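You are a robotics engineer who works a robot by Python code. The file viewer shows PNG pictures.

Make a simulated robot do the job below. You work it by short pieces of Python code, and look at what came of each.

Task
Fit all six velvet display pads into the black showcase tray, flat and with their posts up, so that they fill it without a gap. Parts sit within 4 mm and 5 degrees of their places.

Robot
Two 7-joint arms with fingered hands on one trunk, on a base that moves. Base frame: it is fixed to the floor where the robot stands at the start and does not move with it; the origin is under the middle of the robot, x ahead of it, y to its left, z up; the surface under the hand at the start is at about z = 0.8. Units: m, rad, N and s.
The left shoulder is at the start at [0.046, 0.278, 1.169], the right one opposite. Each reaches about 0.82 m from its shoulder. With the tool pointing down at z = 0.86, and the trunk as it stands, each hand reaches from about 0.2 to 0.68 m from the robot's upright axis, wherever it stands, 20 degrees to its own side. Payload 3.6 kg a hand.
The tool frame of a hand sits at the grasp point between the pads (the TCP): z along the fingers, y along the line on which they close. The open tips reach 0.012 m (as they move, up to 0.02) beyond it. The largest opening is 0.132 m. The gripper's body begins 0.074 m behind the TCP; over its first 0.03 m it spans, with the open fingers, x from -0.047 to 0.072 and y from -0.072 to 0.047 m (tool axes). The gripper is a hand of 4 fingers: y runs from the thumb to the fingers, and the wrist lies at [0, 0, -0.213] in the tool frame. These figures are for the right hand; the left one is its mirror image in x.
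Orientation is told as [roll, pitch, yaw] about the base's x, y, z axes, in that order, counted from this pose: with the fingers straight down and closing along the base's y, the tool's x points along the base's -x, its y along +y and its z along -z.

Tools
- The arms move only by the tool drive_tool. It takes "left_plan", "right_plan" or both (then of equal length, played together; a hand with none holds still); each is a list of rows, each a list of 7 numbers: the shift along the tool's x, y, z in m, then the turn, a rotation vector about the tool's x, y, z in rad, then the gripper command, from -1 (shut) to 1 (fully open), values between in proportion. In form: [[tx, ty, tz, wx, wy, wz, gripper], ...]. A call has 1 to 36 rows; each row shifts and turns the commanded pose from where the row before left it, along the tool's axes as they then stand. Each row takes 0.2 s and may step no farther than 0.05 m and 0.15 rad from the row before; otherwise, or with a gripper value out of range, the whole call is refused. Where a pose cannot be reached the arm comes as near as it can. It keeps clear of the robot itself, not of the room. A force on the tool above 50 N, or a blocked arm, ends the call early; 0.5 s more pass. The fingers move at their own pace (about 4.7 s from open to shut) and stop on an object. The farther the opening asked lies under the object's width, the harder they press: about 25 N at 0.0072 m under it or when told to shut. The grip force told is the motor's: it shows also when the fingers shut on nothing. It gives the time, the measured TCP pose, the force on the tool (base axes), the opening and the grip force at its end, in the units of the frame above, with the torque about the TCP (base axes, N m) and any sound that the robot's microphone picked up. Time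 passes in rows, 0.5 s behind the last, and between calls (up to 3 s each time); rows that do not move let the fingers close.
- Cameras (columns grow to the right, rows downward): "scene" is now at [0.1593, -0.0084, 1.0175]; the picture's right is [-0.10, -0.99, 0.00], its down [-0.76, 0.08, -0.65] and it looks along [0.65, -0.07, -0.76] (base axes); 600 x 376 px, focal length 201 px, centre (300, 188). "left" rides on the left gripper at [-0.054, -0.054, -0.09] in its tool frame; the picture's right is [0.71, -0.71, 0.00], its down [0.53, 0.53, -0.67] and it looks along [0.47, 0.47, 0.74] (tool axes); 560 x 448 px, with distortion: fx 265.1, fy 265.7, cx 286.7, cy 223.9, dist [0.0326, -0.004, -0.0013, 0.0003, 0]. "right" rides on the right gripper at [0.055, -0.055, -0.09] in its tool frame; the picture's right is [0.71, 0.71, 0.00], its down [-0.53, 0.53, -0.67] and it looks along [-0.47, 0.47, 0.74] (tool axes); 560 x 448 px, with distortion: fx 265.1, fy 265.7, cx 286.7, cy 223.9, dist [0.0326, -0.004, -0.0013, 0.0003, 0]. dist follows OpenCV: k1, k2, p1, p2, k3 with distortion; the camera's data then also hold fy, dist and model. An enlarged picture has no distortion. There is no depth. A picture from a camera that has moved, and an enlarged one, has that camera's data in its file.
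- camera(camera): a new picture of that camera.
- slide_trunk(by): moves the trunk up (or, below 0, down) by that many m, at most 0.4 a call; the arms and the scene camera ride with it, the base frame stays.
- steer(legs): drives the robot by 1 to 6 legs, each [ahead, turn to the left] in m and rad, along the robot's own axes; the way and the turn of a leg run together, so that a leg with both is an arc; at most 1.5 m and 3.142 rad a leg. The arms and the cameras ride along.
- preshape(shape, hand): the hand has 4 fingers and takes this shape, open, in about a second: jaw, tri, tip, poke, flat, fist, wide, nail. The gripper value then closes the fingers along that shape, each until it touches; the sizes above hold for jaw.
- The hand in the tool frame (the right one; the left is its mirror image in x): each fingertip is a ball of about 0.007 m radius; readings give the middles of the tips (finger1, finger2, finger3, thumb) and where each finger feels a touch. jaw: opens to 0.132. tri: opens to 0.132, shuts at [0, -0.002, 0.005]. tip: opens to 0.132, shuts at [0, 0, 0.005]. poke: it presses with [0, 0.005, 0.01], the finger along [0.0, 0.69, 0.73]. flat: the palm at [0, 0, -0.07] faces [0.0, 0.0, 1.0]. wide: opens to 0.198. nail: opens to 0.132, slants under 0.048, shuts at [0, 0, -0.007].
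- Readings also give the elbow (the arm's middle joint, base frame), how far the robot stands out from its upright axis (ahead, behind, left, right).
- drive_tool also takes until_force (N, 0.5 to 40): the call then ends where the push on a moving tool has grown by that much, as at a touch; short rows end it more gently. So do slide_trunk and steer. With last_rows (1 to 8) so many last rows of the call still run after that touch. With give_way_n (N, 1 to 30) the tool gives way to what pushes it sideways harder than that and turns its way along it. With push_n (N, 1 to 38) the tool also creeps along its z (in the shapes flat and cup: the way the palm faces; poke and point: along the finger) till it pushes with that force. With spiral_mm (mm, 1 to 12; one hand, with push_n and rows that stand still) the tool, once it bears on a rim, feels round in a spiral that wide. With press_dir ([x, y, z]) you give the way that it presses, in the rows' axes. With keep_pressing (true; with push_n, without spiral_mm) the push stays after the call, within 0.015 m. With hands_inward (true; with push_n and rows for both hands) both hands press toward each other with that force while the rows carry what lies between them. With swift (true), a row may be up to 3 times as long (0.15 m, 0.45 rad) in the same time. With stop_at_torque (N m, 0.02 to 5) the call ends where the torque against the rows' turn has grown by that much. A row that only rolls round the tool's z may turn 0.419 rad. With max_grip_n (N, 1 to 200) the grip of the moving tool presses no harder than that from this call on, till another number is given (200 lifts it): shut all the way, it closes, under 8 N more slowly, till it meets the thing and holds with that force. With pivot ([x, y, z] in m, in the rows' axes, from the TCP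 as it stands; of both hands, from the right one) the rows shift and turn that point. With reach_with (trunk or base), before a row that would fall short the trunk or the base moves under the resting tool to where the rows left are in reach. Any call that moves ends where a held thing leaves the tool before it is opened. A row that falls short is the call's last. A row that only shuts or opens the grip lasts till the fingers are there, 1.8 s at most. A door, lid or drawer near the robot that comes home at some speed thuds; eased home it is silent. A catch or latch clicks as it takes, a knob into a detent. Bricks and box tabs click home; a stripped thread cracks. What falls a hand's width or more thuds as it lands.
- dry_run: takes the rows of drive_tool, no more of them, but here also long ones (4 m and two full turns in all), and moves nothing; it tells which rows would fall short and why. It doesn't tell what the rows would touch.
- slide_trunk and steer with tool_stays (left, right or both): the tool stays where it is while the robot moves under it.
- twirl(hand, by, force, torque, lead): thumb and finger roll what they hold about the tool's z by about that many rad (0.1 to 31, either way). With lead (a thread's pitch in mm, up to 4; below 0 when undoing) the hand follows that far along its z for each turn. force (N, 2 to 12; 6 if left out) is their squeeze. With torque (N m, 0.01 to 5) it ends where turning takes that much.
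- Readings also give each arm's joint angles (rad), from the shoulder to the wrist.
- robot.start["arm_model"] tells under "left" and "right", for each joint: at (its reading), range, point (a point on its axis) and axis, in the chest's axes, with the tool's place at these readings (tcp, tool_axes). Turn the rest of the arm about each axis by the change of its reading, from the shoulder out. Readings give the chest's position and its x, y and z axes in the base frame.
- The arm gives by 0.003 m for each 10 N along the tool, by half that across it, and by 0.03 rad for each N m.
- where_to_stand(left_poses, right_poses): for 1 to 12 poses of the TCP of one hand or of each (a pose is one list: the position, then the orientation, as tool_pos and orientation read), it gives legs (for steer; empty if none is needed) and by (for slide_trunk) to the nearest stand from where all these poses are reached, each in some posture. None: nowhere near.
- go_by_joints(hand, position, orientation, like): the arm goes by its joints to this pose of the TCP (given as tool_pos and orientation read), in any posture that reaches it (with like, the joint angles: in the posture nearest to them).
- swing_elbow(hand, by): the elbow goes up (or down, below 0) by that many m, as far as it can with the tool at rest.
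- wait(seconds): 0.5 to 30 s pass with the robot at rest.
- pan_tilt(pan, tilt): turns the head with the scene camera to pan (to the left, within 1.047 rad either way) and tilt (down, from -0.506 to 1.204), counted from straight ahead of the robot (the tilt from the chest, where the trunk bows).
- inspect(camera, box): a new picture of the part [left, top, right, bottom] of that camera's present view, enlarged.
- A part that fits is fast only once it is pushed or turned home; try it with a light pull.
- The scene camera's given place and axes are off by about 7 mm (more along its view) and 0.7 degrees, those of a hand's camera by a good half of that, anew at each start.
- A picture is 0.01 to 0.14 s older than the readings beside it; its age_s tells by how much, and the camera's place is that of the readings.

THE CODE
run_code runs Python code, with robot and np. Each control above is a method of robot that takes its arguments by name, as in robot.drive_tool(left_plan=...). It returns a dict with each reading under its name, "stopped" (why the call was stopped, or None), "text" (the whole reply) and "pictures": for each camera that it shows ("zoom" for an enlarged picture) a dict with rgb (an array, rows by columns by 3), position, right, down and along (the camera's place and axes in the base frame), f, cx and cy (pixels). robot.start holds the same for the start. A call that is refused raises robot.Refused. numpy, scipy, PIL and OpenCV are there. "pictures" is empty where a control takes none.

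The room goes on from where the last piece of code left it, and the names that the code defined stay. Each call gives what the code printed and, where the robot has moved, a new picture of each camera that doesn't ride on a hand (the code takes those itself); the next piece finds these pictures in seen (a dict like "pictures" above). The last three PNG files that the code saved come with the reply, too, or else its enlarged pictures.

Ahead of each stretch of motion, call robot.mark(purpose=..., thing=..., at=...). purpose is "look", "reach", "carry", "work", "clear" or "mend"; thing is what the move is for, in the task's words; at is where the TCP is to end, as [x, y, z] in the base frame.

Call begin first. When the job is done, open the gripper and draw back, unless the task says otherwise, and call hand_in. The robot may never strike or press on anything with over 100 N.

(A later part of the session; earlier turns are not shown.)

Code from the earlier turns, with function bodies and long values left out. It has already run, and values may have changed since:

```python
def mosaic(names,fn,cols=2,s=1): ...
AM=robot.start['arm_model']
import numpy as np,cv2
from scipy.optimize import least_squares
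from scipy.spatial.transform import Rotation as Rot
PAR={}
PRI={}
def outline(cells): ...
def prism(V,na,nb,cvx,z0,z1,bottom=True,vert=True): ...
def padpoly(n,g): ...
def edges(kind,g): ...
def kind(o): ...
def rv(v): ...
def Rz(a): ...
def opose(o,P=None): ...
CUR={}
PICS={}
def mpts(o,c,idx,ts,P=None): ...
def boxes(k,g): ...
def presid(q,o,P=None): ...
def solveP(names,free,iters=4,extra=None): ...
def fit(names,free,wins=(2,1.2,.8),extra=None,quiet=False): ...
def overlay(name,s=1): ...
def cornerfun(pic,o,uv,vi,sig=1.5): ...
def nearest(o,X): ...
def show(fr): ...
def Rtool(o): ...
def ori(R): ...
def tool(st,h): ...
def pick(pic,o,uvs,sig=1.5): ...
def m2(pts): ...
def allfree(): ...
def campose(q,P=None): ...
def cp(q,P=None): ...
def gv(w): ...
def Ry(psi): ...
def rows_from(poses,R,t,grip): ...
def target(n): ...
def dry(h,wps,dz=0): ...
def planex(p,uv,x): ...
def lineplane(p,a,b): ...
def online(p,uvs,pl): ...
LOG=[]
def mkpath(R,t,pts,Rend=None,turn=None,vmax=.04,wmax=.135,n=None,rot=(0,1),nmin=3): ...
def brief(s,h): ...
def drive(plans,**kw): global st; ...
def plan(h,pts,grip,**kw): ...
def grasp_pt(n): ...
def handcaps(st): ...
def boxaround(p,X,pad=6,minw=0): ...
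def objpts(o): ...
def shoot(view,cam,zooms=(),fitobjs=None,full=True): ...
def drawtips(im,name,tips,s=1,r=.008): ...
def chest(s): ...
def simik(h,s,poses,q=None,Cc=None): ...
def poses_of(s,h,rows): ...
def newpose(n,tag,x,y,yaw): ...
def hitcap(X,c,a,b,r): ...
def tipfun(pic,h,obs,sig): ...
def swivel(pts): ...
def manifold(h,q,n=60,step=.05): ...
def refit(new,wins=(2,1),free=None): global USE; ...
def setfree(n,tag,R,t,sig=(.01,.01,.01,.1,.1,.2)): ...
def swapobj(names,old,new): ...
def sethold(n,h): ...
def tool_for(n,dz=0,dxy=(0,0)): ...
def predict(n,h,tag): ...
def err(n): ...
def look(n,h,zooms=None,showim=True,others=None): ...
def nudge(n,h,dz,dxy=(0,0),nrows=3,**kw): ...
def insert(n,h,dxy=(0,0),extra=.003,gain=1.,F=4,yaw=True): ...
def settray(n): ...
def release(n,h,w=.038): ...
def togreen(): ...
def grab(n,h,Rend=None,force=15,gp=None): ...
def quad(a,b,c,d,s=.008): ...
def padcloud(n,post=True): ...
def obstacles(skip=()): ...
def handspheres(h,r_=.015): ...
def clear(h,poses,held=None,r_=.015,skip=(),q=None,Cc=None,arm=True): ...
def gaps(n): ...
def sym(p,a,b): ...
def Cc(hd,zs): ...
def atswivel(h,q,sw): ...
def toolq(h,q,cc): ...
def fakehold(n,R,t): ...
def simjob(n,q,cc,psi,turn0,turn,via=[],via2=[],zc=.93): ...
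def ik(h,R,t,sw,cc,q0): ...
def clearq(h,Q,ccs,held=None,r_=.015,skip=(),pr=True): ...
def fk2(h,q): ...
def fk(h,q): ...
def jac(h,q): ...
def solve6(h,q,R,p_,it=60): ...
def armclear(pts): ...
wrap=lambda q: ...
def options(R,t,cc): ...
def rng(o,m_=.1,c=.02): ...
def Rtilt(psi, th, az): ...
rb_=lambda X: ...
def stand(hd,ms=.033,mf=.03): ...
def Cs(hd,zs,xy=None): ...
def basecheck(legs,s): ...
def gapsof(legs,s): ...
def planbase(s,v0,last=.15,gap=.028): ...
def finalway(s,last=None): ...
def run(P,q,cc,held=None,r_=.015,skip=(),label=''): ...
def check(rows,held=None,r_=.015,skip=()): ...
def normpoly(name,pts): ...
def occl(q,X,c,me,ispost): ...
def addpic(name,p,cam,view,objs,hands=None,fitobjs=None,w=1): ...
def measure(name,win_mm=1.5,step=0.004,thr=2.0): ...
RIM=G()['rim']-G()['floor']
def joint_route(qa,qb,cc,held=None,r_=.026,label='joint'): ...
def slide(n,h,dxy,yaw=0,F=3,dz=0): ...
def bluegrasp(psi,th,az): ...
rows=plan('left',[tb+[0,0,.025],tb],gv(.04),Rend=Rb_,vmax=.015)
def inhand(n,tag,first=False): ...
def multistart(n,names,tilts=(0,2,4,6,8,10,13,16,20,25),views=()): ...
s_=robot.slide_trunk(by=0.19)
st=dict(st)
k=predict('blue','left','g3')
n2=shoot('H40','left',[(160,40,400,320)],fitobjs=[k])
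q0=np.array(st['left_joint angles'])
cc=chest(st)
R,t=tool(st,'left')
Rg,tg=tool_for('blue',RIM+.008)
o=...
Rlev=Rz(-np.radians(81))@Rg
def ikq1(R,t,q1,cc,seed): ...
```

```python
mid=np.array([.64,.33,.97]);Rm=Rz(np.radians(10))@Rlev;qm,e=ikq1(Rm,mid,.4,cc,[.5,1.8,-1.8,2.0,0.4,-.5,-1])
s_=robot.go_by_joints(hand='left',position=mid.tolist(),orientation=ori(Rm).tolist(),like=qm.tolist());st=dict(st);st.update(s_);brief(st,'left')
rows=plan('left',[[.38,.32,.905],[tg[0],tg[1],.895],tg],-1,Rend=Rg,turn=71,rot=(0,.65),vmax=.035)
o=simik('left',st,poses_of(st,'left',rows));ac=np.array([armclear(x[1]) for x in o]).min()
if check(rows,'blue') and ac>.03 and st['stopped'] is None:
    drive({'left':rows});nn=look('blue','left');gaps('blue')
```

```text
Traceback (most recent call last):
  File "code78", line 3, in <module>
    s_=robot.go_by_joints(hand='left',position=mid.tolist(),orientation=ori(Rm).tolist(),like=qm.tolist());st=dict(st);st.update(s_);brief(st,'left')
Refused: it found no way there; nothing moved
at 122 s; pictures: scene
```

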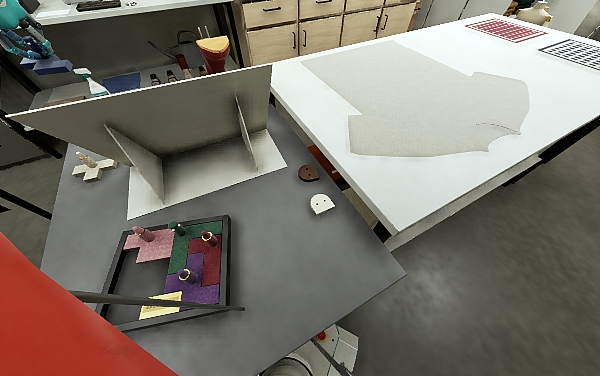

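```python
AV=[.25]
def simik(h,s,poses,q=None,Cc=None):
    C,c=Cc or chest(s);q=np.array(s[h+'_joint angles'] if q is None else q,float);out=[];rg=np.array(AM[h]['range']);Rp,tp=toolq(h,q,(C,c))
    for R1_,t1 in poses:
        w=Rot.from_matrix(Rp.T@R1_).as_rotvec()
        for f in(.25,.5,.75,1,1,1):
            R=Rp@rv(w*f);t=tp+(t1-tp)*f
            p,Rq,pts,J=jac(h,q);e=np.r_[C.T@(t-c)-p,Rot.from_matrix(C.T@R@Rq.T).as_rotvec()];Jp=J.T@np.linalg.inv(J@J.T+1e-5*np.eye(6))
            g=np.maximum(0,rg[:,0]+AV[0]-q)-np.maximum(0,q-rg[:,1]+AV[0])
            q=np.clip(q+Jp@e+(np.eye(7)-Jp@J)@g*.5,rg[:,0],rg[:,1])
        Rp,tp=R1_,t1;p,Rq,pts=fk(h,q);out.append((q.copy(),pts@C.T+c,np.linalg.norm(C@p+c-t1)))
    return out
for i in(0,1,3,-4):
    a,pl_,b=LOG[i]
    for h in pl_: print(h,simik(h,a,poses_of(a,h,pl_[h]))[-1][0].round(2),np.round(b[h+'_joint angles'],2))
R,t=tool(st,'left')
for av in(.2,.3):
  AV[0]=av
  for via,rot in(([[.7,.345,.99],[.45,.335,.93],[.36,.24,.90],[tg[0],tg[1],.895]],(0,.65)),([[.7,.345,.99],[.45,.335,.93],[.36,.24,.90],[tg[0],tg[1],.895]],(0.1,.8))):
    P=mkpath(R,t,via+[tg],Rend=Rg,turn=81,rot=rot,vmax=.03);run(P,q0,cc,'blue',label='rows')
    o=simik('left',st,P);print(np.array([np.r_[x[0],swivel(x[1]),armclear(x[1]),p[1]] for x,p in zip(o,P)])[3::4].round(2))
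    print(robot.dry_run(left_plan=rows_from(P,R,t,-1))['text'].split('\n')[0])
AV[0]=.25
```

```text
right [ 1.    0.6  -1.39  1.83  1.08 -1.4   0.14] [ 0.97  0.6  -1.34  1.84  1.06 -1.45  0.12]
right [ 0.8   0.59 -1.48  1.96  0.83 -1.4   0.27] [ 0.8   0.59 -1.48  1.96  0.82 -1.41  0.28]
left [ 1.64  0.85 -0.89  2.26 -1.11  1.77  0.28] [ 1.68  0.87 -0.92  2.26 -1.09  1.74  0.26]
right [ 0.72 -0.05 -1.2   1.5   0.65 -1.72  1.7 ] [ 0.69 -0.06 -1.18  1.52  0.61 -1.75  1.69]
left [ 0.82  1.9  -2.33  2.08  0.35 -0.2  -1.06] [ 0.82  1.9  -2.32  2.08  0.4  -0.2  -1.1 ]
rows 27 sign 0.053 rack 0.056 mg [1.08 0.73 0.96 0.21 0.24 0.47 0.07] err 0.000 dq 0.21 sw 102 q [-0.07  1.   -1.09  2.19 -2.62  1.54  2.83] {'pad-tray': 0.008, 'pad-pink': 0.009, 'pad-purple': 0.008, 'pad-green': 0.009}
[[ 0.58  1.68 -1.44  1.22 -1.52  0.57  0.33 41.24  0.2   0.09  0.82  0.27  1.03]
 [ 0.5   1.8  -1.53  1.57 -1.84  0.59  1.1  32.32  0.14  0.07  0.72  0.31  1.  ]
 [ 0.4   1.84 -1.58  1.81 -2.    0.63  1.73 25.15  0.08  0.06  0.62  0.34  0.97]
 [ 0.3   1.8  -1.61  2.04 -2.22  0.67  2.37 19.03  0.05  0.06  0.51  0.33  0.94]
 [ 0.21  1.61 -1.58  2.24 -2.54  0.92  2.86 20.06  0.08  0.06  0.41  0.29  0.92]
 [ 0.03  1.24 -1.25  2.3  -2.56  1.38  2.92 68.22  0.11  0.07  0.33  0.2   0.9 ]]
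every row is in reach
rows 27 sign 0.060 rack 0.052 mg [1.08 0.7  1.02 0.21 0.24 0.46 0.08] err 0.000 dq 0.25 sw 102 q [-0.07  0.99 -1.09  2.19 -2.62  1.54  2.83] {'pad-tray': 0.008, 'pad-pink': 0.009, 'pad-purple': 0.008, 'pad-green': 0.009}
[[ 0.52  1.71 -1.42  1.24 -1.45  0.47  0.11 39.39  0.2   0.08  0.82  0.27  1.03]
 [ 0.4   1.84 -1.5   1.63 -2.04  0.43  1.04 28.28  0.13  0.06  0.72  0.31  1.  ]
 [ 0.29  1.86 -1.53  1.9  -2.35  0.57  1.77 21.2   0.08  0.05  0.61  0.34  0.97]
 [ 0.2   1.79 -1.54  2.1  -2.48  0.73  2.34 17.29  0.06  0.05  0.51  0.33  0.94]
 [ 0.15  1.6  -1.51  2.25 -2.56  0.96  2.81 21.49  0.08  0.06  0.41  0.29  0.92]
 [ 0.01  1.23 -1.23  2.3  -2.56  1.39  2.91 69.38  0.11  0.07  0.33  0.2   0.9 ]]
every row is in reach
rows 27 sign 0.053 rack 0.049 mg [0.99 0.73 0.96 0.21 0.21 0.41 0.12] err 0.000 dq 0.21 sw 107 q [-0.16  0.95 -0.98  2.19 -2.66  1.58  2.75] {'pad-tray': 0.008, 'pad-pink': 0.009, 'pad-purple': 0.008, 'pad-green': 0.009}
[[ 0.58  1.68 -1.44  1.22 -1.52  0.57  0.33 41.24  0.2   0.09  0.82  0.27  1.03]
 [ 0.5   1.8  -1.53  1.57 -1.84  0.59  1.1  32.32  0.14  0.07  0.72  0.31  1.  ]
 [ 0.4   1.84 -1.58  1.81 -2.    0.63  1.73 25.15  0.08  0.06  0.62  0.34  0.97]
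 [ 0.3   1.8  -1.61  2.04 -2.22  0.67  2.37 19.03  0.05  0.06  0.51  0.33  0.94]
 [ 0.16  1.61 -1.52  2.24 -2.53  0.93  2.84 21.15  0.08  0.06  0.41  0.29  0.92]
 [-0.1   1.2  -1.08  2.3  -2.57  1.44  2.83 75.02  0.12  0.05  0.33  0.2   0.9 ]]
every row is in reach
rows 27 sign 0.060 rack 0.047 mg [0.99 0.7  1.02 0.21 0.21 0.41 0.14] err 0.000 dq 0.25 sw 107 q [-0.16  0.95 -0.98  2.19 -2.66  1.58  2.75] {'pad-tray': 0.008, 'pad-pink': 0.009, 'pad-purple': 0.008, 'pad-green': 0.009}
[[ 0.52  1.71 -1.42  1.24 -1.45  0.47  0.11 39.39  0.2   0.08  0.82  0.27  1.03]
 [ 0.4   1.84 -1.5   1.63 -2.04  0.43  1.04 28.28  0.13  0.06  0.72  0.31  1.  ]
 [ 0.29  1.86 -1.53  1.9  -2.35  0.57  1.77 21.2   0.08  0.05  0.61  0.34  0.97]
 [ 0.2   1.79 -1.54  2.1  -2.48  0.73  2.34 17.29  0.06  0.05  0.51  0.33  0.94]
 [ 0.12  1.6  -1.48  2.25 -2.56  0.96  2.8  22.17  0.08  0.05  0.41  0.29  0.92]
 [-0.12  1.19 -1.07  2.3  -2.58  1.45  2.83 75.97  0.12  0.05  0.33  0.2   0.9 ]]
every row is in reach
at 122 s; pictures: scene
```

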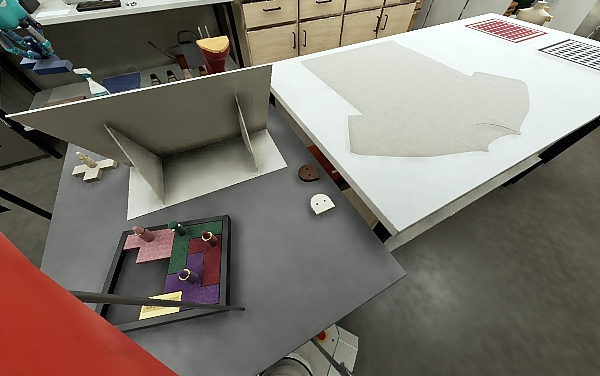

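```python
robot.mark(purpose='carry',thing='blue velvet display pad',at=tool_for('blue')[1].tolist())
drive({'left':rows_from(P,R,t,-1)});nn=look('blue','left');gaps('blue')
mosaic([overlay(x,1.4) for x in nn],'za.png')
```

```text
left stopped: None | pos [0.3087 0.166  0.8669] rpy [-13.29 -13.92 134.42] F [0.5, -0.8, -1.2] T [0.01, -0.02, -0.02] gap 0.0141 grip 18.2
   q [0.01, 1.031, -1.196, 2.189, -2.599, 1.491, 2.887] elbow [0.4481, 0.3136, 1.1966] chest [-0.002, 0.0234, 1.3787] out [0.35, 0.261, 0.606, 0.606]
   S32_0 {'blue': (51, 0.09), 'tray': (105, 0.2), 'red': (3, 0.01), 'pink': (6, 0.16), 'purple': (30, 0.08), 'green': (23, 0.2)} [ 0.2  0.2 -0.   0.1  0.1  0.1]
   S32_1 {'blue': (71, 0.39), 'tray': (327, 0.24), 'red': (77, 0.09), 'pink': (33, 0.13), 'purple': (70, 0.13), 'green': (86, 0.19)} [ 0.2  0.2 -0.   0.1  0.1  0.1]
   H32 {'blue': (44, 0.24), 'tray': (97, 0.24), 'red': (4, 0.13), 'pink': (37, 0.2), 'purple': (20, 0.19), 'green': (13, 0.13)} [ 0.8 -0.4  0.9 -1.5 -0.2  3.6]
   H32_0 {'blue': (40, 0.2), 'tray': (53, 0.08), 'pink': (3, 0.03)} [ 0.8 -0.4  0.9 -1.5 -0.2  3.6]
blue err mm (tray axes) [ 4.09  0.94 20.46] rot deg [ 0.65 -1.76 -1.27] corner dx 2.95 5.23 dy -0.17 2.07 dz 18.7 21.8 sd [0.1 0.1 0.2 4.3 5.4 2.3]
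in hand [0.0076 0.0085 0.0336] axis [-0.2618 -0.1982 -0.9446] yaw -117.78
  gaps blue {'near': 5.28, 'left': -0.47, 'pink': -1.0, 'purple': 2.16, 'green': 1.87, 'plate': 2.97}
at 128 s; pictures: scene, za.png
```

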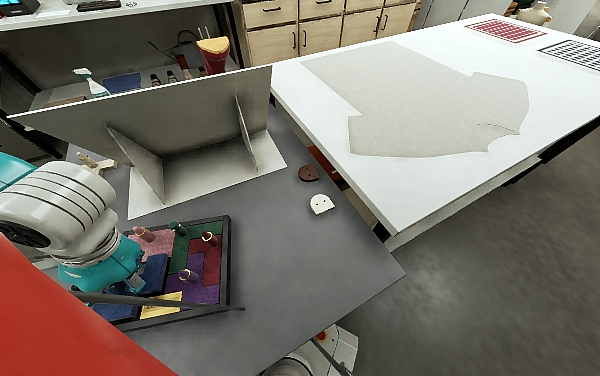

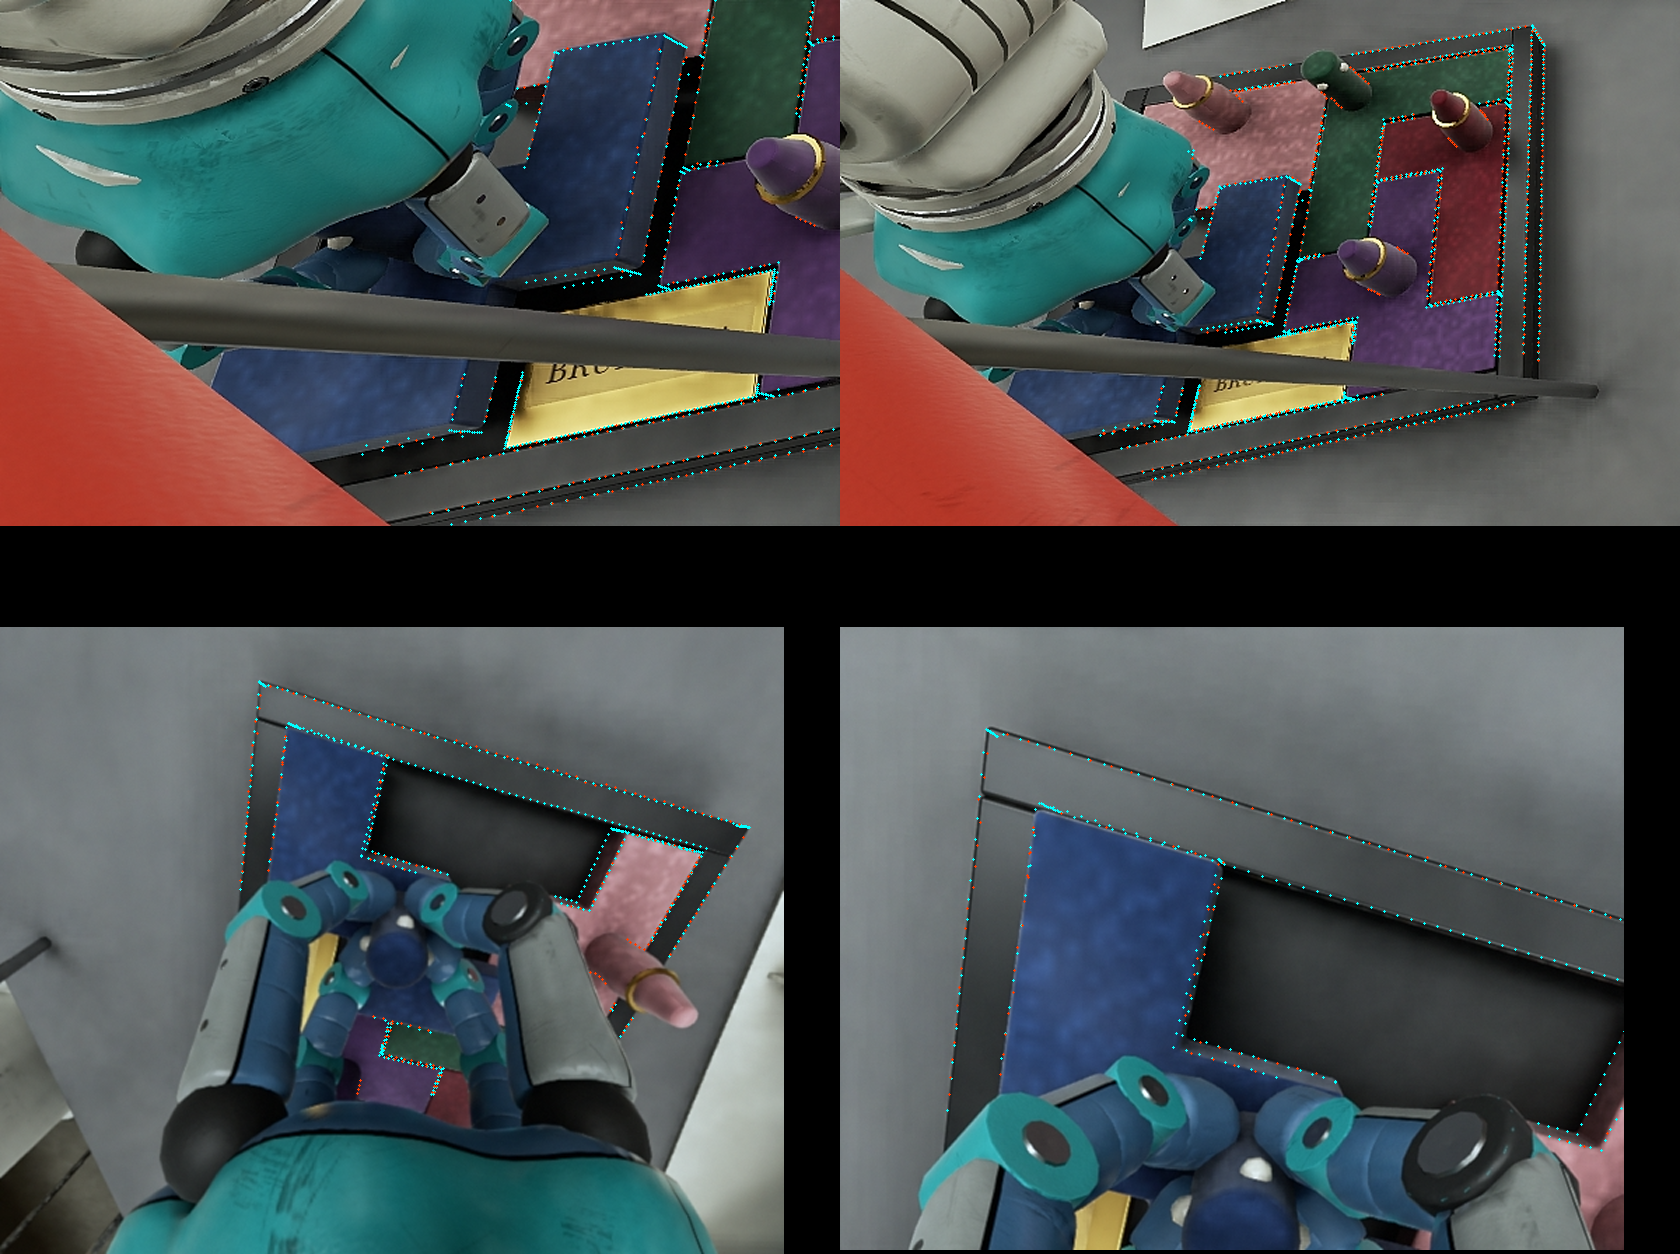

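```python
def score(names,k): return sum((np.exp(-.5*(presid(PICS[x],k)/PICS[x]['meas'][k][:,7]/.25)**2)).sum() for x in names if k in PICS[x]['meas'])
def polish(n,names,N=14,seed=0):
    k=CUR[n];v0=PAR[k].copy();rs=np.random.RandomState(seed);keep={x:list(PICS[x]['fit']) for x in names};out=[]
    for x in names:PICS[x]['fit']=[k]
    for i in range(N):
        PAR[k][:]=v0+(rs.randn(6)*[.0012,.0012,.0015,.02,.02,.015] if i else 0)
        if i%2:PAR[k][3:5]=rs.randn(2)*.01
        fit(names,[k],wins=(2.5,1.5,.9),quiet=True);out.append((score(names,k),PAR[k].copy()))
    out.sort(key=lambda x:-x[0]);print([round(x[0]) for x in out]);PAR[k][:]=out[0][1]
    for x in names:PICS[x]['fit']=keep[x]
    fit(names,[k]+list({'v_'+PICS[x]['view'] for x in names}),wins=(1.2,.8),quiet=True);err(n);sethold(n,'left');gaps(n)
    mosaic([overlay(names[0],1.4),overlay(names[-1],1.4)],'za.png')
polish('blue',nn)
```

```text
[179, 178, 178, 178, 178, 178, 178, 178, 178, 177, 174, 168, 139, 108]
blue err mm (tray axes) [ 4.56  0.74 20.11] rot deg [-0.07  0.45 -0.01] corner dx 4.56 4.57 dy 0.73 0.74 dz 19.7 20.5 sd [0.1 0.1 0.2 3.9 4.  1.6]
in hand [0.0082 0.0085 0.0338] axis [-0.2345 -0.2283 -0.9449] yaw -119.01
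  gaps blue {'near': 6.08, 'left': 0.83, 'pink': -1.9, 'purple': 2.18, 'green': 2.76, 'plate': 2.29}
at 128 s; pictures: za.png
```

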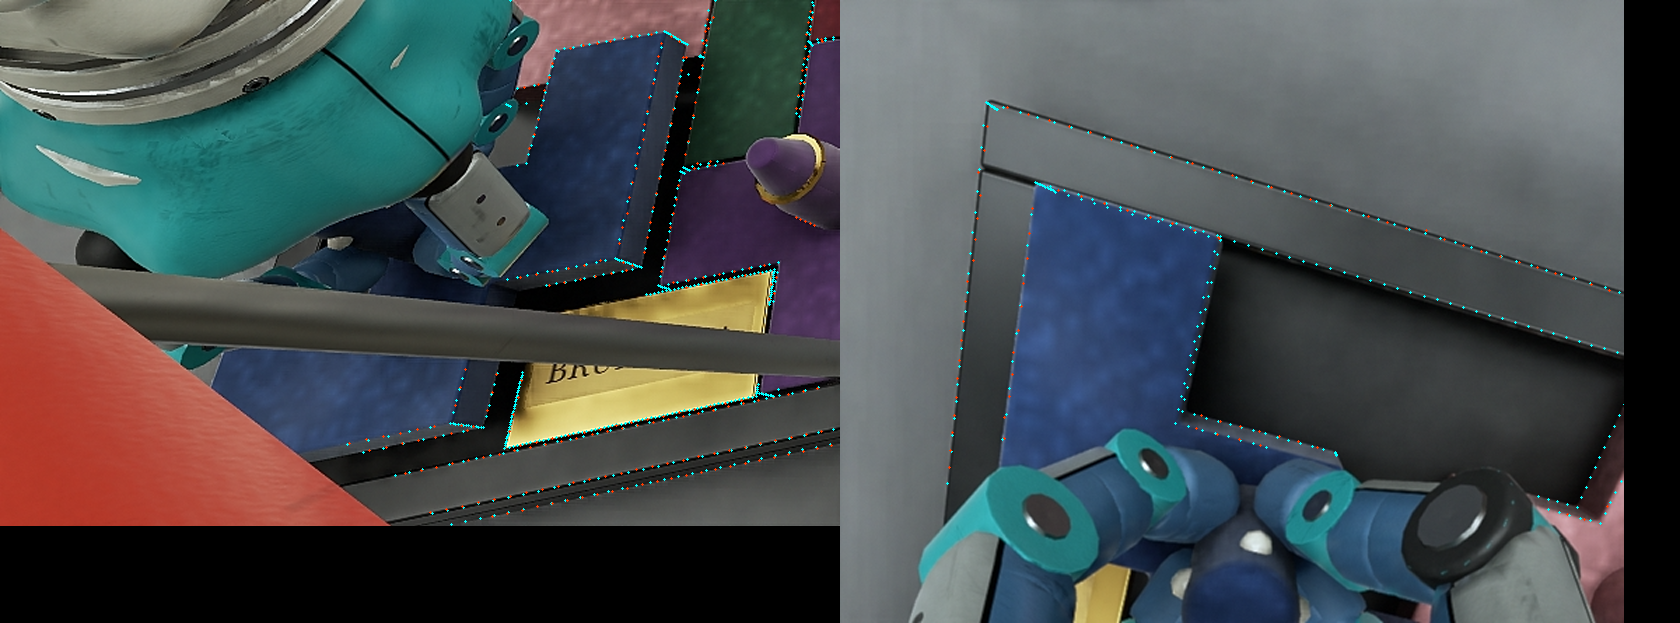

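```python
PAR[CUR['blue']][3:5]=0;sethold('blue','left')
nudge('blue','left',RIM+.003,(.0012,.0003));nn=look('blue','left',showim=False);polish('blue',nn,N=6)
```

```text
in hand [0.0082 0.0085 0.0338] axis [-0.2406 -0.2232 -0.9446] yaw -119.02
left stopped: None | pos [0.3049 0.1675 0.8632] rpy [-13.29 -13.92 134.42] F [-0.3, 1.0, -0.2] T [0.0, -0.02, 0.0] gap 0.0141 grip 18.1
   q [0.002, 1.021, -1.203, 2.18, -2.615, 1.487, 2.892] elbow [0.4457, 0.3159, 1.1941] chest [-0.002, 0.0233, 1.3787] out [0.35, 0.261, 0.604, 0.606]
   S33_0 {'blue': (71, 0.09), 'tray': (108, 0.2), 'red': (4, 0.04), 'pink': (6, 0.15), 'purple': (32, 0.07), 'green': (23, 0.21)} [ 0.1  0.2 -0.2  0.4  0.4 -0.1]
   S33_1 {'blue': (71, 0.12), 'tray': (327, 0.24), 'red': (77, 0.1), 'pink': (33, 0.14), 'purple': (70, 0.13), 'green': (87, 0.18)} [ 0.1  0.2 -0.2  0.4  0.4 -0.1]
   H33 {'blue': (39, 0.11), 'tray': (96, 0.26), 'red': (1, 0.11), 'pink': (39, 0.21), 'purple': (19, 0.22), 'green': (13, 0.15)} [ 0.2 -0.8  0.9 -0.9 -1.5  3.3]
   H33_0 {'blue': (32, 0.15), 'tray': (47, 0.09), 'pink': (3, 0.03)} [ 0.2 -0.8  0.9 -0.9 -1.5  3.3]
blue err mm (tray axes) [-0.41  1.47 16.38] rot deg [-0.28  0.59  0.07] corner dx -0.47 -0.35 dy 1.41 1.53 dz 15.9 17.0 sd [0.1 0.1 0.2 3.9 4.2 1.7]
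in hand [0.0072 0.0086 0.0341] axis [-0.2341 -0.2325 -0.944 ] yaw -119.07
[169, 168, 168, 168, 168, 168]
blue err mm (tray axes) [-0.41  1.47 16.38] rot deg [-0.28  0.59  0.07] corner dx -0.47 -0.35 dy 1.41 1.53 dz 15.9 17.0 sd [0.1 0.1 0.2 3.9 4.2 1.7]
in hand [0.0072 0.0086 0.0341] axis [-0.234  -0.2326 -0.944 ] yaw -119.07
  gaps blue {'near': 1.04, 'left': 0.13, 'pink': 3.03, 'purple': 2.88, 'green': 3.57, 'plate': 1.16}
at 129 s; pictures: scene, za.png
```

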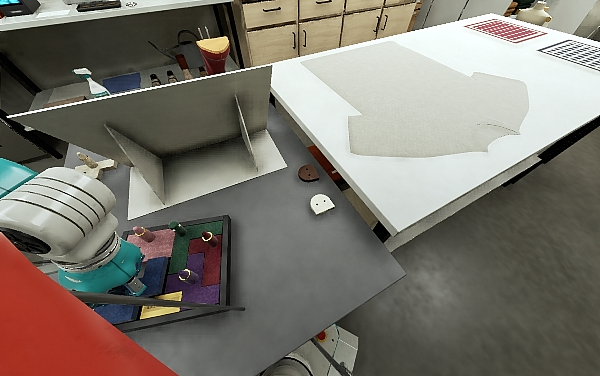

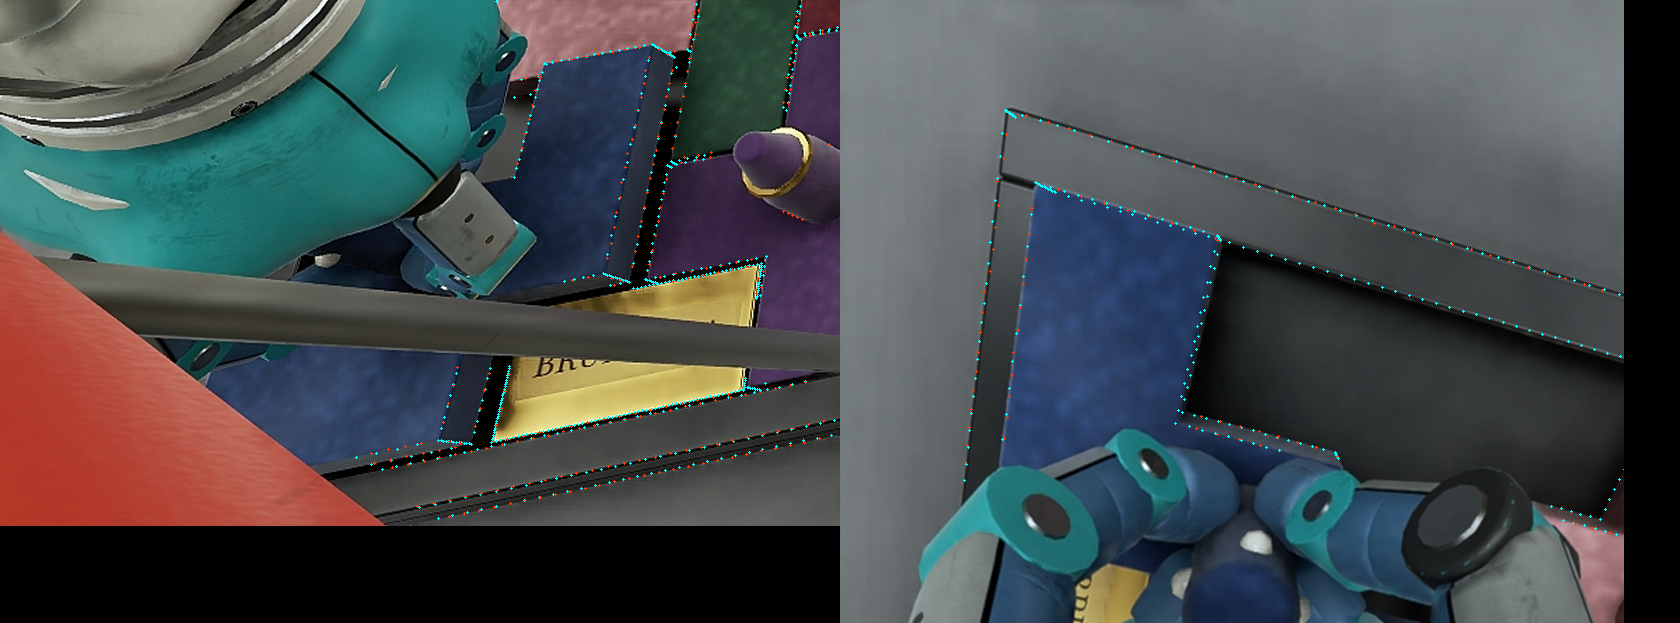

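```python
def insert(n,h,dxy=(0,0),extra=.003,gain=1.,F=4,yaw=True):
    Rt,tt=opose(CUR['tray']);Ro,to=opose(CUR[n]);Rg,tg=target(n);R,t=tool(st,h)
    d=tg+Rt@[*dxy,0]-to;D=-d[2]+extra;lat=np.r_[d[:2]*gain,0]
    a=Rot.from_matrix(Rg@Ro.T).as_rotvec()[2]*gain*yaw
    zs_=np.r_[.0005,np.linspace(.002,D,int(np.ceil(D/.003)))];poses=[(Rz(a)@R,to+Rz(a)@(t-to)+lat+[0,0,-z]) for z in zs_]
    drive({h:rows_from(poses,R,t,-1)},until_force=F)
insert('blue','left',(.0003,-.0002),yaw=False);nn=look('blue','left',showim=False);polish('blue',nn,N=4)
```

```text
left stopped: stopped in row 8 (left hand): the force on the tool changed by as much as was asked; the commanded pose now lies on the row's line, as far along as the tool got | pos [0.3054 0.1653 0.8452] rpy [-13.29 -13.92 134.42] F [-0.9, 1.2, 1.1] T [0.0, -0.03, -0.03] gap 0.0143 grip 17.9
   q [0.002, 0.986, -1.206, 2.11, -2.625, 1.459, 2.871] elbow [0.4425, 0.3133, 1.1833] chest [-0.0022, 0.0235, 1.3787] out [0.35, 0.261, 0.598, 0.606]
   S34_0 {'blue': (50, 0.12), 'tray': (113, 0.19), 'red': (3, 0.03), 'pink': (9, 0.06), 'purple': (38, 0.12), 'green': (19, 0.23)} [ 0.3 -0.  -0.2 -0.2 -0.1  0.2]
   S34_1 {'blue': (52, 0.22), 'tray': (326, 0.24), 'red': (77, 0.08), 'pink': (34, 0.08), 'purple': (70, 0.15), 'green': (85, 0.27)} [ 0.3 -0.  -0.2 -0.2 -0.1  0.2]
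   H34 {'blue': (38, 0.1), 'tray': (107, 0.26), 'pink': (43, 0.2), 'purple': (10, 0.28), 'green': (14, 0.39)} [-1.5  1.3  1.  -0.4  0.2  2.1]
   H34_0 {'blue': (31, 0.07), 'tray': (61, 0.1), 'pink': (3, 0.06)} [-1.5  1.3  1.  -0.4  0.2  2.1]
blue err mm (tray axes) [ 1.07 -0.83  0.08] rot deg [-0.18  0.09 -0.2 ] corner dx 0.89 1.24 dy -1.0 -0.65 dz -0.1 0.3 sd [0.1 0.1 0.2 3.7 4.3 1.7]
in hand [0.0073 0.0083 0.0323] axis [-0.2407 -0.2267 -0.9438] yaw -118.8
[133, 132, 132, 132]
blue err mm (tray axes) [ 1.06 -0.82  0.1 ] rot deg [-0.18  0.13 -0.21] corner dx 0.88 1.24 dy -1.01 -0.64 dz -0.0 0.3 sd [0.1 0.1 0.2 3.7 4.3 1.7]
in hand [0.0072 0.0083 0.0323] axis [-0.2402 -0.227  -0.9438] yaw -118.79
  gaps blue {'near': 2.52, 'left': 2.22, 'pink': 1.67, 'purple': 0.62, 'green': 1.03, 'plate': 0.79}
at 131 s; pictures: scene, za.png
```

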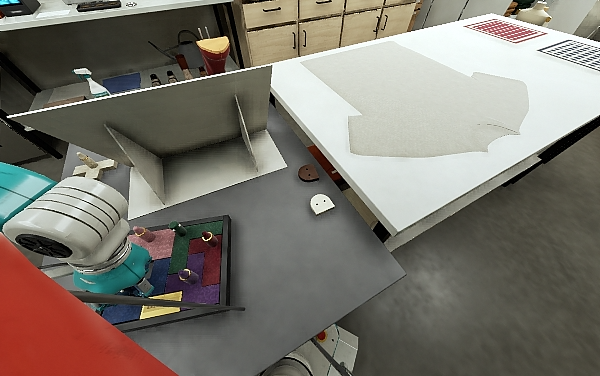

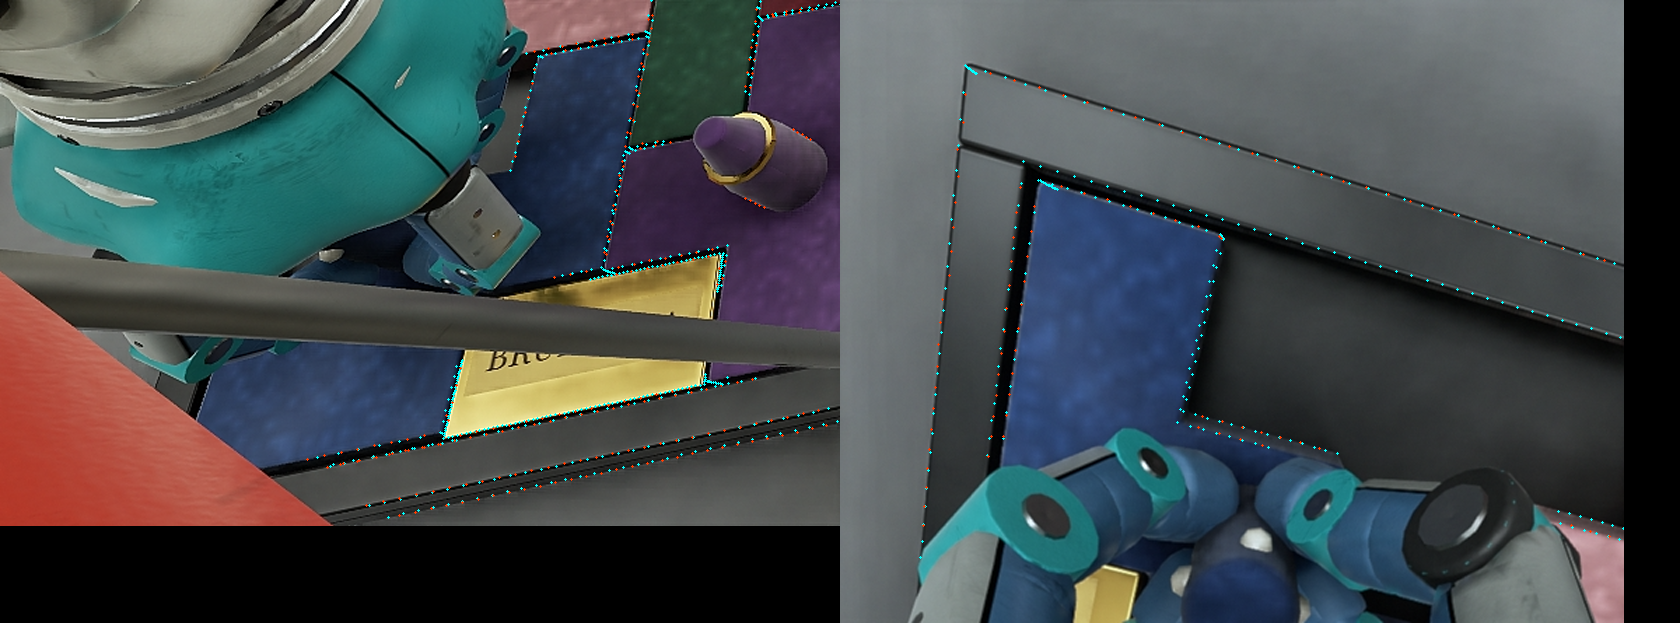

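```python
slide('blue','left',(-.0021,0));nn=look('blue','left');gaps('blue')
q0=np.array(st['left_joint angles']);cc=chest(st);R,t=tool(st,'left');gc=grasp_pt('cream');sv=CUR['blue']
for pc in(82.3,-7.7):
  for via,rot in(([[.42,.2,.935],[.5,.32,.92],[.62,.32,.91]],(.1,.6)),([[.40,.27,.93],[.6,.33,.91]],(.3,.9))):
    print('==',pc,via)
    q=run(mkpath(R,t,[t+[0,0,.045],t+[0,0,.075]]+via+[gc+[0,0,.07],gc+[0,0,.05]],Rend=Ry(pc),rot=rot),q0,cc,r_=.028,skip=['blue'],label='reach')
    q=run(mkpath(Ry(pc),gc+[0,0,.05],[gc]),q,cc,skip=['cream'],label='down')
    fakehold('cream',Ry(pc),gc);Rc,tc=tool_for('cream',RIM+.005)
    for sw in(None,12,0):
        qq=q if sw is None else atswivel('left',q,sw)
        run(mkpath(Ry(pc),gc,[gc+[0,0,.04],[.62,.32,.89],[.42,.32,.89],[tc[0],tc[1],.89],tc],Rend=Rc,turn=80,rot=(.1,.8)),qq,cc,'cream',label='  carry %s'%sw)
```

```text
left stopped: stopped in row 3 (left hand): the force on the tool changed by as much as was asked; the commanded pose now lies on the row's line, as far along as the tool got | pos [0.3052 0.1654 0.8451] rpy [-13.29 -13.92 134.42] F [-0.4, 0.7, 1.2] T [-0.06, -0.02, -0.03] gap 0.0143 grip 17.9
   q [0.002, 0.984, -1.206, 2.112, -2.627, 1.459, 2.871] elbow [0.4387, 0.313, 1.187] chest [-0.0021, 0.0235, 1.3787] out [0.35, 0.261, 0.598, 0.606]
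   S35_0 {'blue': (39, 0.1), 'tray': (114, 0.18), 'red': (6, 0.05), 'pink': (10, 0.08), 'purple': (39, 0.12), 'green': (20, 0.26)} [ 0.3 -0.1 -0.2 -0.3 -0.1  0.1]
   S35_1 {'blue': (42, 0.2), 'tray': (327, 0.25), 'red': (77, 0.07), 'pink': (34, 0.06), 'purple': (70, 0.13), 'green': (84, 0.22)} [ 0.3 -0.1 -0.2 -0.3 -0.1  0.1]
   H35 {'blue': (38, 0.1), 'tray': (106, 0.25), 'pink': (43, 0.2), 'purple': (10, 0.36), 'green': (13, 0.43)} [-1.5  1.2  1.  -0.3  0.5  2.2]
   H35_0 {'blue': (31, 0.06), 'tray': (61, 0.1), 'pink': (3, 0.05)} [-1.5  1.2  1.  -0.3  0.5  2.2]
blue err mm (tray axes) [ 0.93 -0.76  0.15] rot deg [-0.07  0.13 -0.15] corner dx 0.8 1.05 dy -0.88 -0.63 dz 0.1 0.3 sd [0.1 0.1 0.2 3.8 4.5 1.8]
in hand [0.0073 0.0082 0.0322] axis [-0.2392 -0.2253 -0.9445] yaw -118.86
  gaps blue {'near': 2.4, 'left': 2.2, 'pink': 1.78, 'purple': 0.7, 'green': 1.15, 'plate': 0.84}
== 82.3 [[0.42, 0.2, 0.935], [0.5, 0.32, 0.92], [0.62, 0.32, 0.91]]
reach 18 sign 0.062 rack 0.029 mg [0.83 0.8  1.32 0.14 0.23 0.39 0.18] err 0.000 dq 0.55 sw 49 q [ 0.22  1.34 -1.06  0.87 -1.14  0.8   0.14] {'hand-tray': 0.014, 'hand-cream': 0.019, 'hand-pink': 0.026, 'hand-purple': 0.028}
down 4 sign 0.072 rack 0.102 mg [1.38 1.26 1.51 0.48 1.72 1.17 2.88] err 0.000 dq 0.13 sw 54 q [ 0.28  1.11 -1.04  0.52 -1.12  0.84 -0.04] {}
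  carry None 18 sign 0.075 rack -0.057 mg [0.3  0.88 1.19 0.28 0.12 0.86 0.11] err 0.000 dq 0.46 sw 83 q [-0.71  0.88 -0.39  2.19 -2.74  1.15  2.76] {'hand-tray': 0.028, 'pad-tray': 0.005, 'pad-pink': 0.006, 'hand-blue': 0.017, 'pad-blue': 0.005}
  carry 12 18 sign 0.075 rack 0.066 mg [1.51 0.9  0.31 0.25 2.51 1.16 2.23] err 0.000 dq 0.24 sw 14 q [ 0.43  1.32 -1.91  2.22  0.11 -0.85  0.77] {'hand-tray': 0.028, 'pad-tray': 0.005, 'pad-pink': 0.006, 'hand-blue': 0.017, 'pad-blue': 0.005}
  carry 0 18 sign 0.075 rack 0.052 mg [1.31 0.88 0.23 0.25 2.69 1.14 2.37] err 0.000 dq 0.23 sw 22 q [ 0.25  1.35 -1.68  2.22  0.17 -0.86  0.62] {'hand-tray': 0.028, 'pad-tray': 0.005, 'pad-pink': 0.006, 'hand-blue': 0.017, 'pad-blue': 0.005}
== 82.3 [[0.4, 0.27, 0.93], [0.6, 0.33, 0.91]]
reach 17 sign 0.043 rack 0.013 mg [0.77 0.87 1.45 0.14 0.23 0.38 0.18] err 0.000 dq 0.42 sw 58 q [ 0.13  1.3  -0.83  0.87 -1.31  0.87  0.18] {'hand-tray': 0.015, 'hand-cream': 0.019, 'hand-pink': 0.026, 'hand-purple': 0.028}
down 4 sign 0.069 rack 0.094 mg [1.29 1.3  1.73 0.48 1.55 1.12 2.85] err 0.000 dq 0.13 sw 64 q [ 0.23  1.08 -0.83  0.52 -1.31  0.88 -0.02] {}
  carry None 18 sign 0.075 rack -0.057 mg [0.29 0.91 1.56 0.28 0.12 0.86 0.17] err 0.000 dq 0.36 sw 83 q [-0.71  0.88 -0.39  2.19 -2.74  1.15  2.75] {'hand-tray': 0.028, 'pad-tray': 0.005, 'pad-pink': 0.006, 'hand-blue': 0.017, 'pad-blue': 0.005}
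  carry 12 18 sign 0.075 rack 0.068 mg [1.53 0.9  0.31 0.25 2.48 1.16 2.21] err 0.000 dq 0.24 sw 13 q [ 0.46  1.32 -1.94  2.21  0.1  -0.85  0.79] {'hand-tray': 0.028, 'pad-tray': 0.005, 'pad-pink': 0.006, 'hand-blue': 0.017, 'pad-blue': 0.005}
  carry 0 18 sign 0.075 rack 0.052 mg [1.31 0.88 0.23 0.25 2.69 1.14 2.37] err 0.000 dq 0.23 sw 22 q [ 0.24  1.35 -1.68  2.22  0.17 -0.86  0.62] {'hand-tray': 0.028, 'pad-tray': 0.005, 'pad-pink': 0.006, 'hand-blue': 0.017, 'pad-blue': 0.005}
== -7.7 [[0.42, 0.2, 0.935], [0.5, 0.32, 0.92], [0.62, 0.32, 0.91]]
reach 28 sign 0.071 rack 0.037 mg [0.98 0.78 0.96 0.13 0.17 0.37 0.18] err 0.000 dq 0.65 sw 38 q [ 0.35  1.36 -1.33  0.87 -0.94  0.73 -1.49] {'hand-sign': 0.016, 'hand-tray': 0.015, 'hand-cream': 0.019, 'hand-pink': 0.026, 'hand-purple': 0.028}
down 4 sign 0.074 rack 0.113 mg [1.49 1.23 1.24 0.49 1.92 1.22 1.35] err 0.000 dq 0.13 sw 42 q [ 0.34  1.13 -1.28  0.52 -0.9   0.79 -1.65] {}
  carry None 18 sign 0.076 rack -0.020 mg [0.54 0.87 0.61 0.27 0.1  0.98 1.36] err 0.000 dq 0.65 sw 63 q [-0.52  1.13 -0.69  2.2  -2.76  1.03  1.52] {'hand-tray': 0.028, 'pad-tray': 0.005, 'pad-pink': 0.006, 'hand-blue': 0.017, 'pad-blue': 0.005}
  carry 12 18 sign 0.075 rack 0.067 mg [1.51 0.9  0.31 0.25 2.51 1.16 1.19] err 0.000 dq 0.24 sw 14 q [ 0.43  1.32 -1.91  2.22  0.1  -0.85 -0.79] {'hand-tray': 0.028, 'pad-tray': 0.005, 'pad-pink': 0.006, 'hand-blue': 0.017, 'pad-blue': 0.005}
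  carry 0 18 sign 0.075 rack 0.052 mg [1.31 0.88 0.23 0.25 2.69 1.14 1.09] err 0.000 dq 0.23 sw 22 q [ 0.25  1.35 -1.68  2.22  0.17 -0.86 -0.95] {'hand-tray': 0.028, 'pad-tray': 0.005, 'pad-pink': 0.006, 'hand-blue': 0.017, 'pad-blue': 0.005}
== -7.7 [[0.4, 0.27, 0.93], [0.6, 0.33, 0.91]]
reach 27 sign 0.048 rack 0.014 mg [0.82 0.84 1.31 0.14 0.23 0.37 0.18] err 0.000 dq 0.38 sw 49 q [ 0.22  1.33 -1.04  0.87 -1.15  0.8  -1.43] {'hand-tray': 0.014, 'hand-cream': 0.019, 'hand-pink': 0.026, 'hand-purple': 0.028}
down 4 sign 0.072 rack 0.101 mg [1.37 1.26 1.52 0.48 1.71 1.17 1.39] err 0.000 dq 0.13 sw 54 q [ 0.27  1.11 -1.02  0.52 -1.13  0.84 -1.61] {}
  carry None 18 sign 0.076 rack -0.027 mg [0.47 0.88 1.21 0.27 0.11 0.96 1.45] err 0.000 dq 0.45 sw 66 q [-0.56  1.1  -0.64  2.2  -2.75  1.04  1.47] {'hand-tray': 0.028, 'pad-tray': 0.005, 'pad-pink': 0.006, 'hand-blue': 0.017, 'pad-blue': 0.005}
  carry 12 18 sign 0.075 rack 0.067 mg [1.52 0.9  0.31 0.25 2.5  1.16 1.2 ] err 0.000 dq 0.24 sw 13 q [ 0.44  1.32 -1.92  2.22  0.1  -0.85 -0.79] {'hand-tray': 0.028, 'pad-tray': 0.005, 'pad-pink': 0.006, 'hand-blue': 0.017, 'pad-blue': 0.005}
  carry 0 18 sign 0.075 rack 0.052 mg [1.3  0.88 0.23 0.25 2.69 1.14 1.08] err 0.000 dq 0.23 sw 23 q [ 0.24  1.35 -1.67  2.22  0.17 -0.86 -0.95] {'hand-tray': 0.028, 'pad-tray': 0.005, 'pad-pink': 0.006, 'hand-blue': 0.017, 'pad-blue': 0.005}
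at 132 s; pictures: scene, za.png
```

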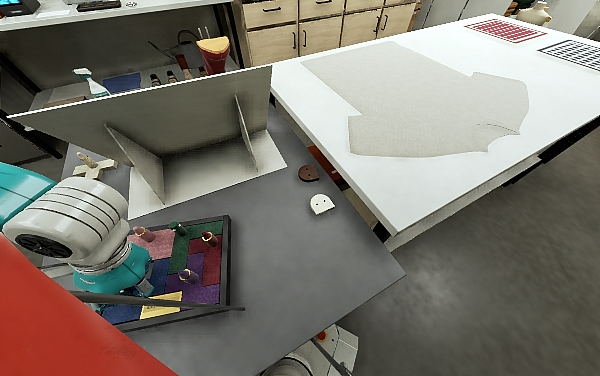

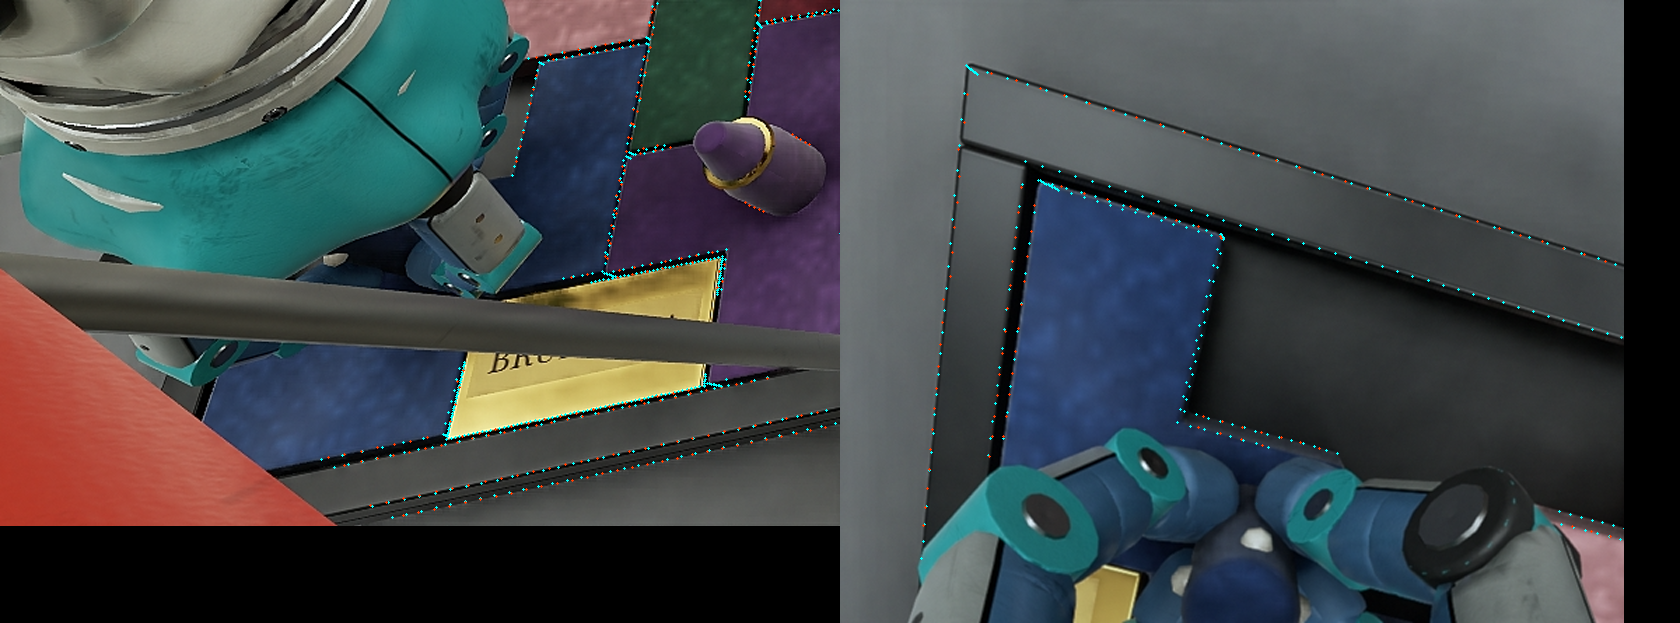

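```python
R,t=tool(st,'left');d=opose(CUR['tray'])[0]@[-.0018,0,0]
drive({'left':rows_from([(R,t+[0,0,.001]),(R,t+d+[0,0,.001]),(R,t+d+[0,0,.0003])],R,t,-1)})
release('blue','left',.036);k=settray('blue');PRI[k][1][3:5]=1e-5;PAR[k][0]-=.001;R,t=tool(st,'left');pc=82.3
rows=plan('left',[t+[0,0,.045],t+[0,0,.08],[.42,.185,.94],[.49,.32,.925],[.61,.325,.915]],gv(.045),Rend=Ry(pc),rot=(.15,.75))
for r_ in rows[:3]:r_[6]=gv(.036)
o=simik('left',st,poses_of(st,'left',rows));ac=np.array([armclear(x[1]) for x in o]).min()
if check(rows,r_=.027,skip=['blue']) and ac>.025:
    robot.mark(purpose='reach',thing='cream velvet display pad',at=gc.tolist())
    drive({'left':rows});cc=chest(st)
    qb,e=ik('left',Ry(pc),gc+[0,0,.06],6,cc,[.7,1.4,-2.1,.9,-.2,.5,-.3]);print(e);joint_route(np.array(st['left_joint angles']),qb,cc,r_=.03)
    n1=shoot('O','scene',['tray',(90,245,200,330)],fitobjs=[o for o in CUR.values() if '@T' in o or 'tray' in o],full=False);refit(n1)
    for n in('purple','green','red','pink','blue'):err(n)
    mosaic([overlay(n,1.4) for n in n1],'za.png')
```

```text
left stopped: None | pos [0.3048 0.1645 0.8458] rpy [-13.29 -13.81 134.42] F [0.5, 0.8, 1.7] T [0.02, -0.02, -0.02] gap 0.0143 grip 18.0
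   q [0.0, 0.984, -1.206, 2.112, -2.628, 1.461, 2.873] elbow [0.4387, 0.313, 1.187] chest [-0.002, 0.0234, 1.3787] out [0.35, 0.261, 0.598, 0.606]
left stopped: None | pos [0.3047 0.1645 0.8455] rpy [-13.29 -13.92 134.42] F [0.0, -0.4, 0.1] T [-0.01, 0.02, 0.0] gap 0.0369 grip 0.0
   q [0.0, 0.984, -1.206, 2.11, -2.628, 1.459, 2.871] elbow [0.4387, 0.313, 1.187] chest [-0.002, 0.0234, 1.3787] out [0.35, 0.261, 0.597, 0.606]
 15 sign 0.065 rack 0.028 mg [0.79 0.79 1.4  0.13 0.23 0.35 0.18] err 0.000 dq 0.47 sw 25 q [-0.13  1.68 -1.08  1.52 -1.14  0.4   0.36] {'hand-tray': 0.015, 'hand-pink': 0.027, 'hand-purple': 0.028}
every row is in reach
left stopped: None | pos [0.6068 0.3277 0.9147] rpy [ 0.06 -0.11 82.45] F [0.1, 0.4, 0.0] T [-0.01, 0.01, -0.03] gap 0.0457 grip 0.0
   q [0.065, 1.714, -1.342, 1.541, -1.033, 0.339, 0.297] elbow [0.497, 0.3483, 1.3972] chest [-0.0018, 0.0233, 1.3784] out [0.35, 0.261, 0.778, 0.606]
4.440892098500626e-15
joint sign 0.109 rack 0.051 tilt 5 min [0.608 0.269 0.877] max [0.723 0.335 0.917] mid [0.633 0.329 0.88 ] q [ 0.8   1.35 -2.24  0.92 -0.17  0.58 -0.27] {'hand-cream': 0.011, 'hand-rack': 0.045}
O_0 {'tray@0': (387, 0.21), 'red@T13': (77, 0.09), 'pink@T19': (65, 0.1), 'purple@T3': (70, 0.12), 'green@T8': (87, 0.21), 'blue@T26': (56, 0.22)} [ 0.0004 -0.0002 -0.0001 -0.0007 -0.0003  0.0005]
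O_1 {'tray@0': (157, 0.15), 'red@T13': (31, 0.07), 'pink@T19': (35, 0.07), 'purple@T3': (61, 0.13), 'green@T8': (27, 0.21), 'blue@T26': (56, 0.07)} [ 0.0004 -0.0002 -0.0001 -0.0007 -0.0003  0.0005]
purple err mm (tray axes) [0.11 0.36 0.3 ] rot deg [-0.    0.   -0.11] corner dx 0.01 0.2 dy 0.26 0.45 dz 0.3 0.3 sd [0.  0.1 0.1 0.  0.  0.6]
green err mm (tray axes) [-0.46 -0.03  0.16] rot deg [-0.   -0.    0.17] corner dx -0.51 -0.22 dy -0.27 0.02 dz 0.2 0.2 sd [0.1 0.  0.1 0.  0.  0.6]
red err mm (tray axes) [-0.67  0.97  0.15] rot deg [0.   0.   0.17] corner dx -0.82 -0.62 dy 0.71 1.02 dz 0.1 0.1 sd [0.1 0.1 0.1 0.  0.  1. ]
pink err mm (tray axes) [ 0.82 -0.43  0.16] rot deg [0.   0.   0.04] corner dx 0.78 0.85 dy -0.47 -0.42 dz 0.2 0.2 sd [0.1 0.2 0.2 0.  0.  1.4]
blue err mm (tray axes) [ 0.35 -0.59 -0.09] rot deg [-0.   -0.   -0.05] corner dx 0.31 0.4 dy -0.63 -0.55 dz -0.1 -0.1 sd [0.1 0.2 0.3 0.  0.  1.9]
at 138 s; pictures: scene, za.png
```

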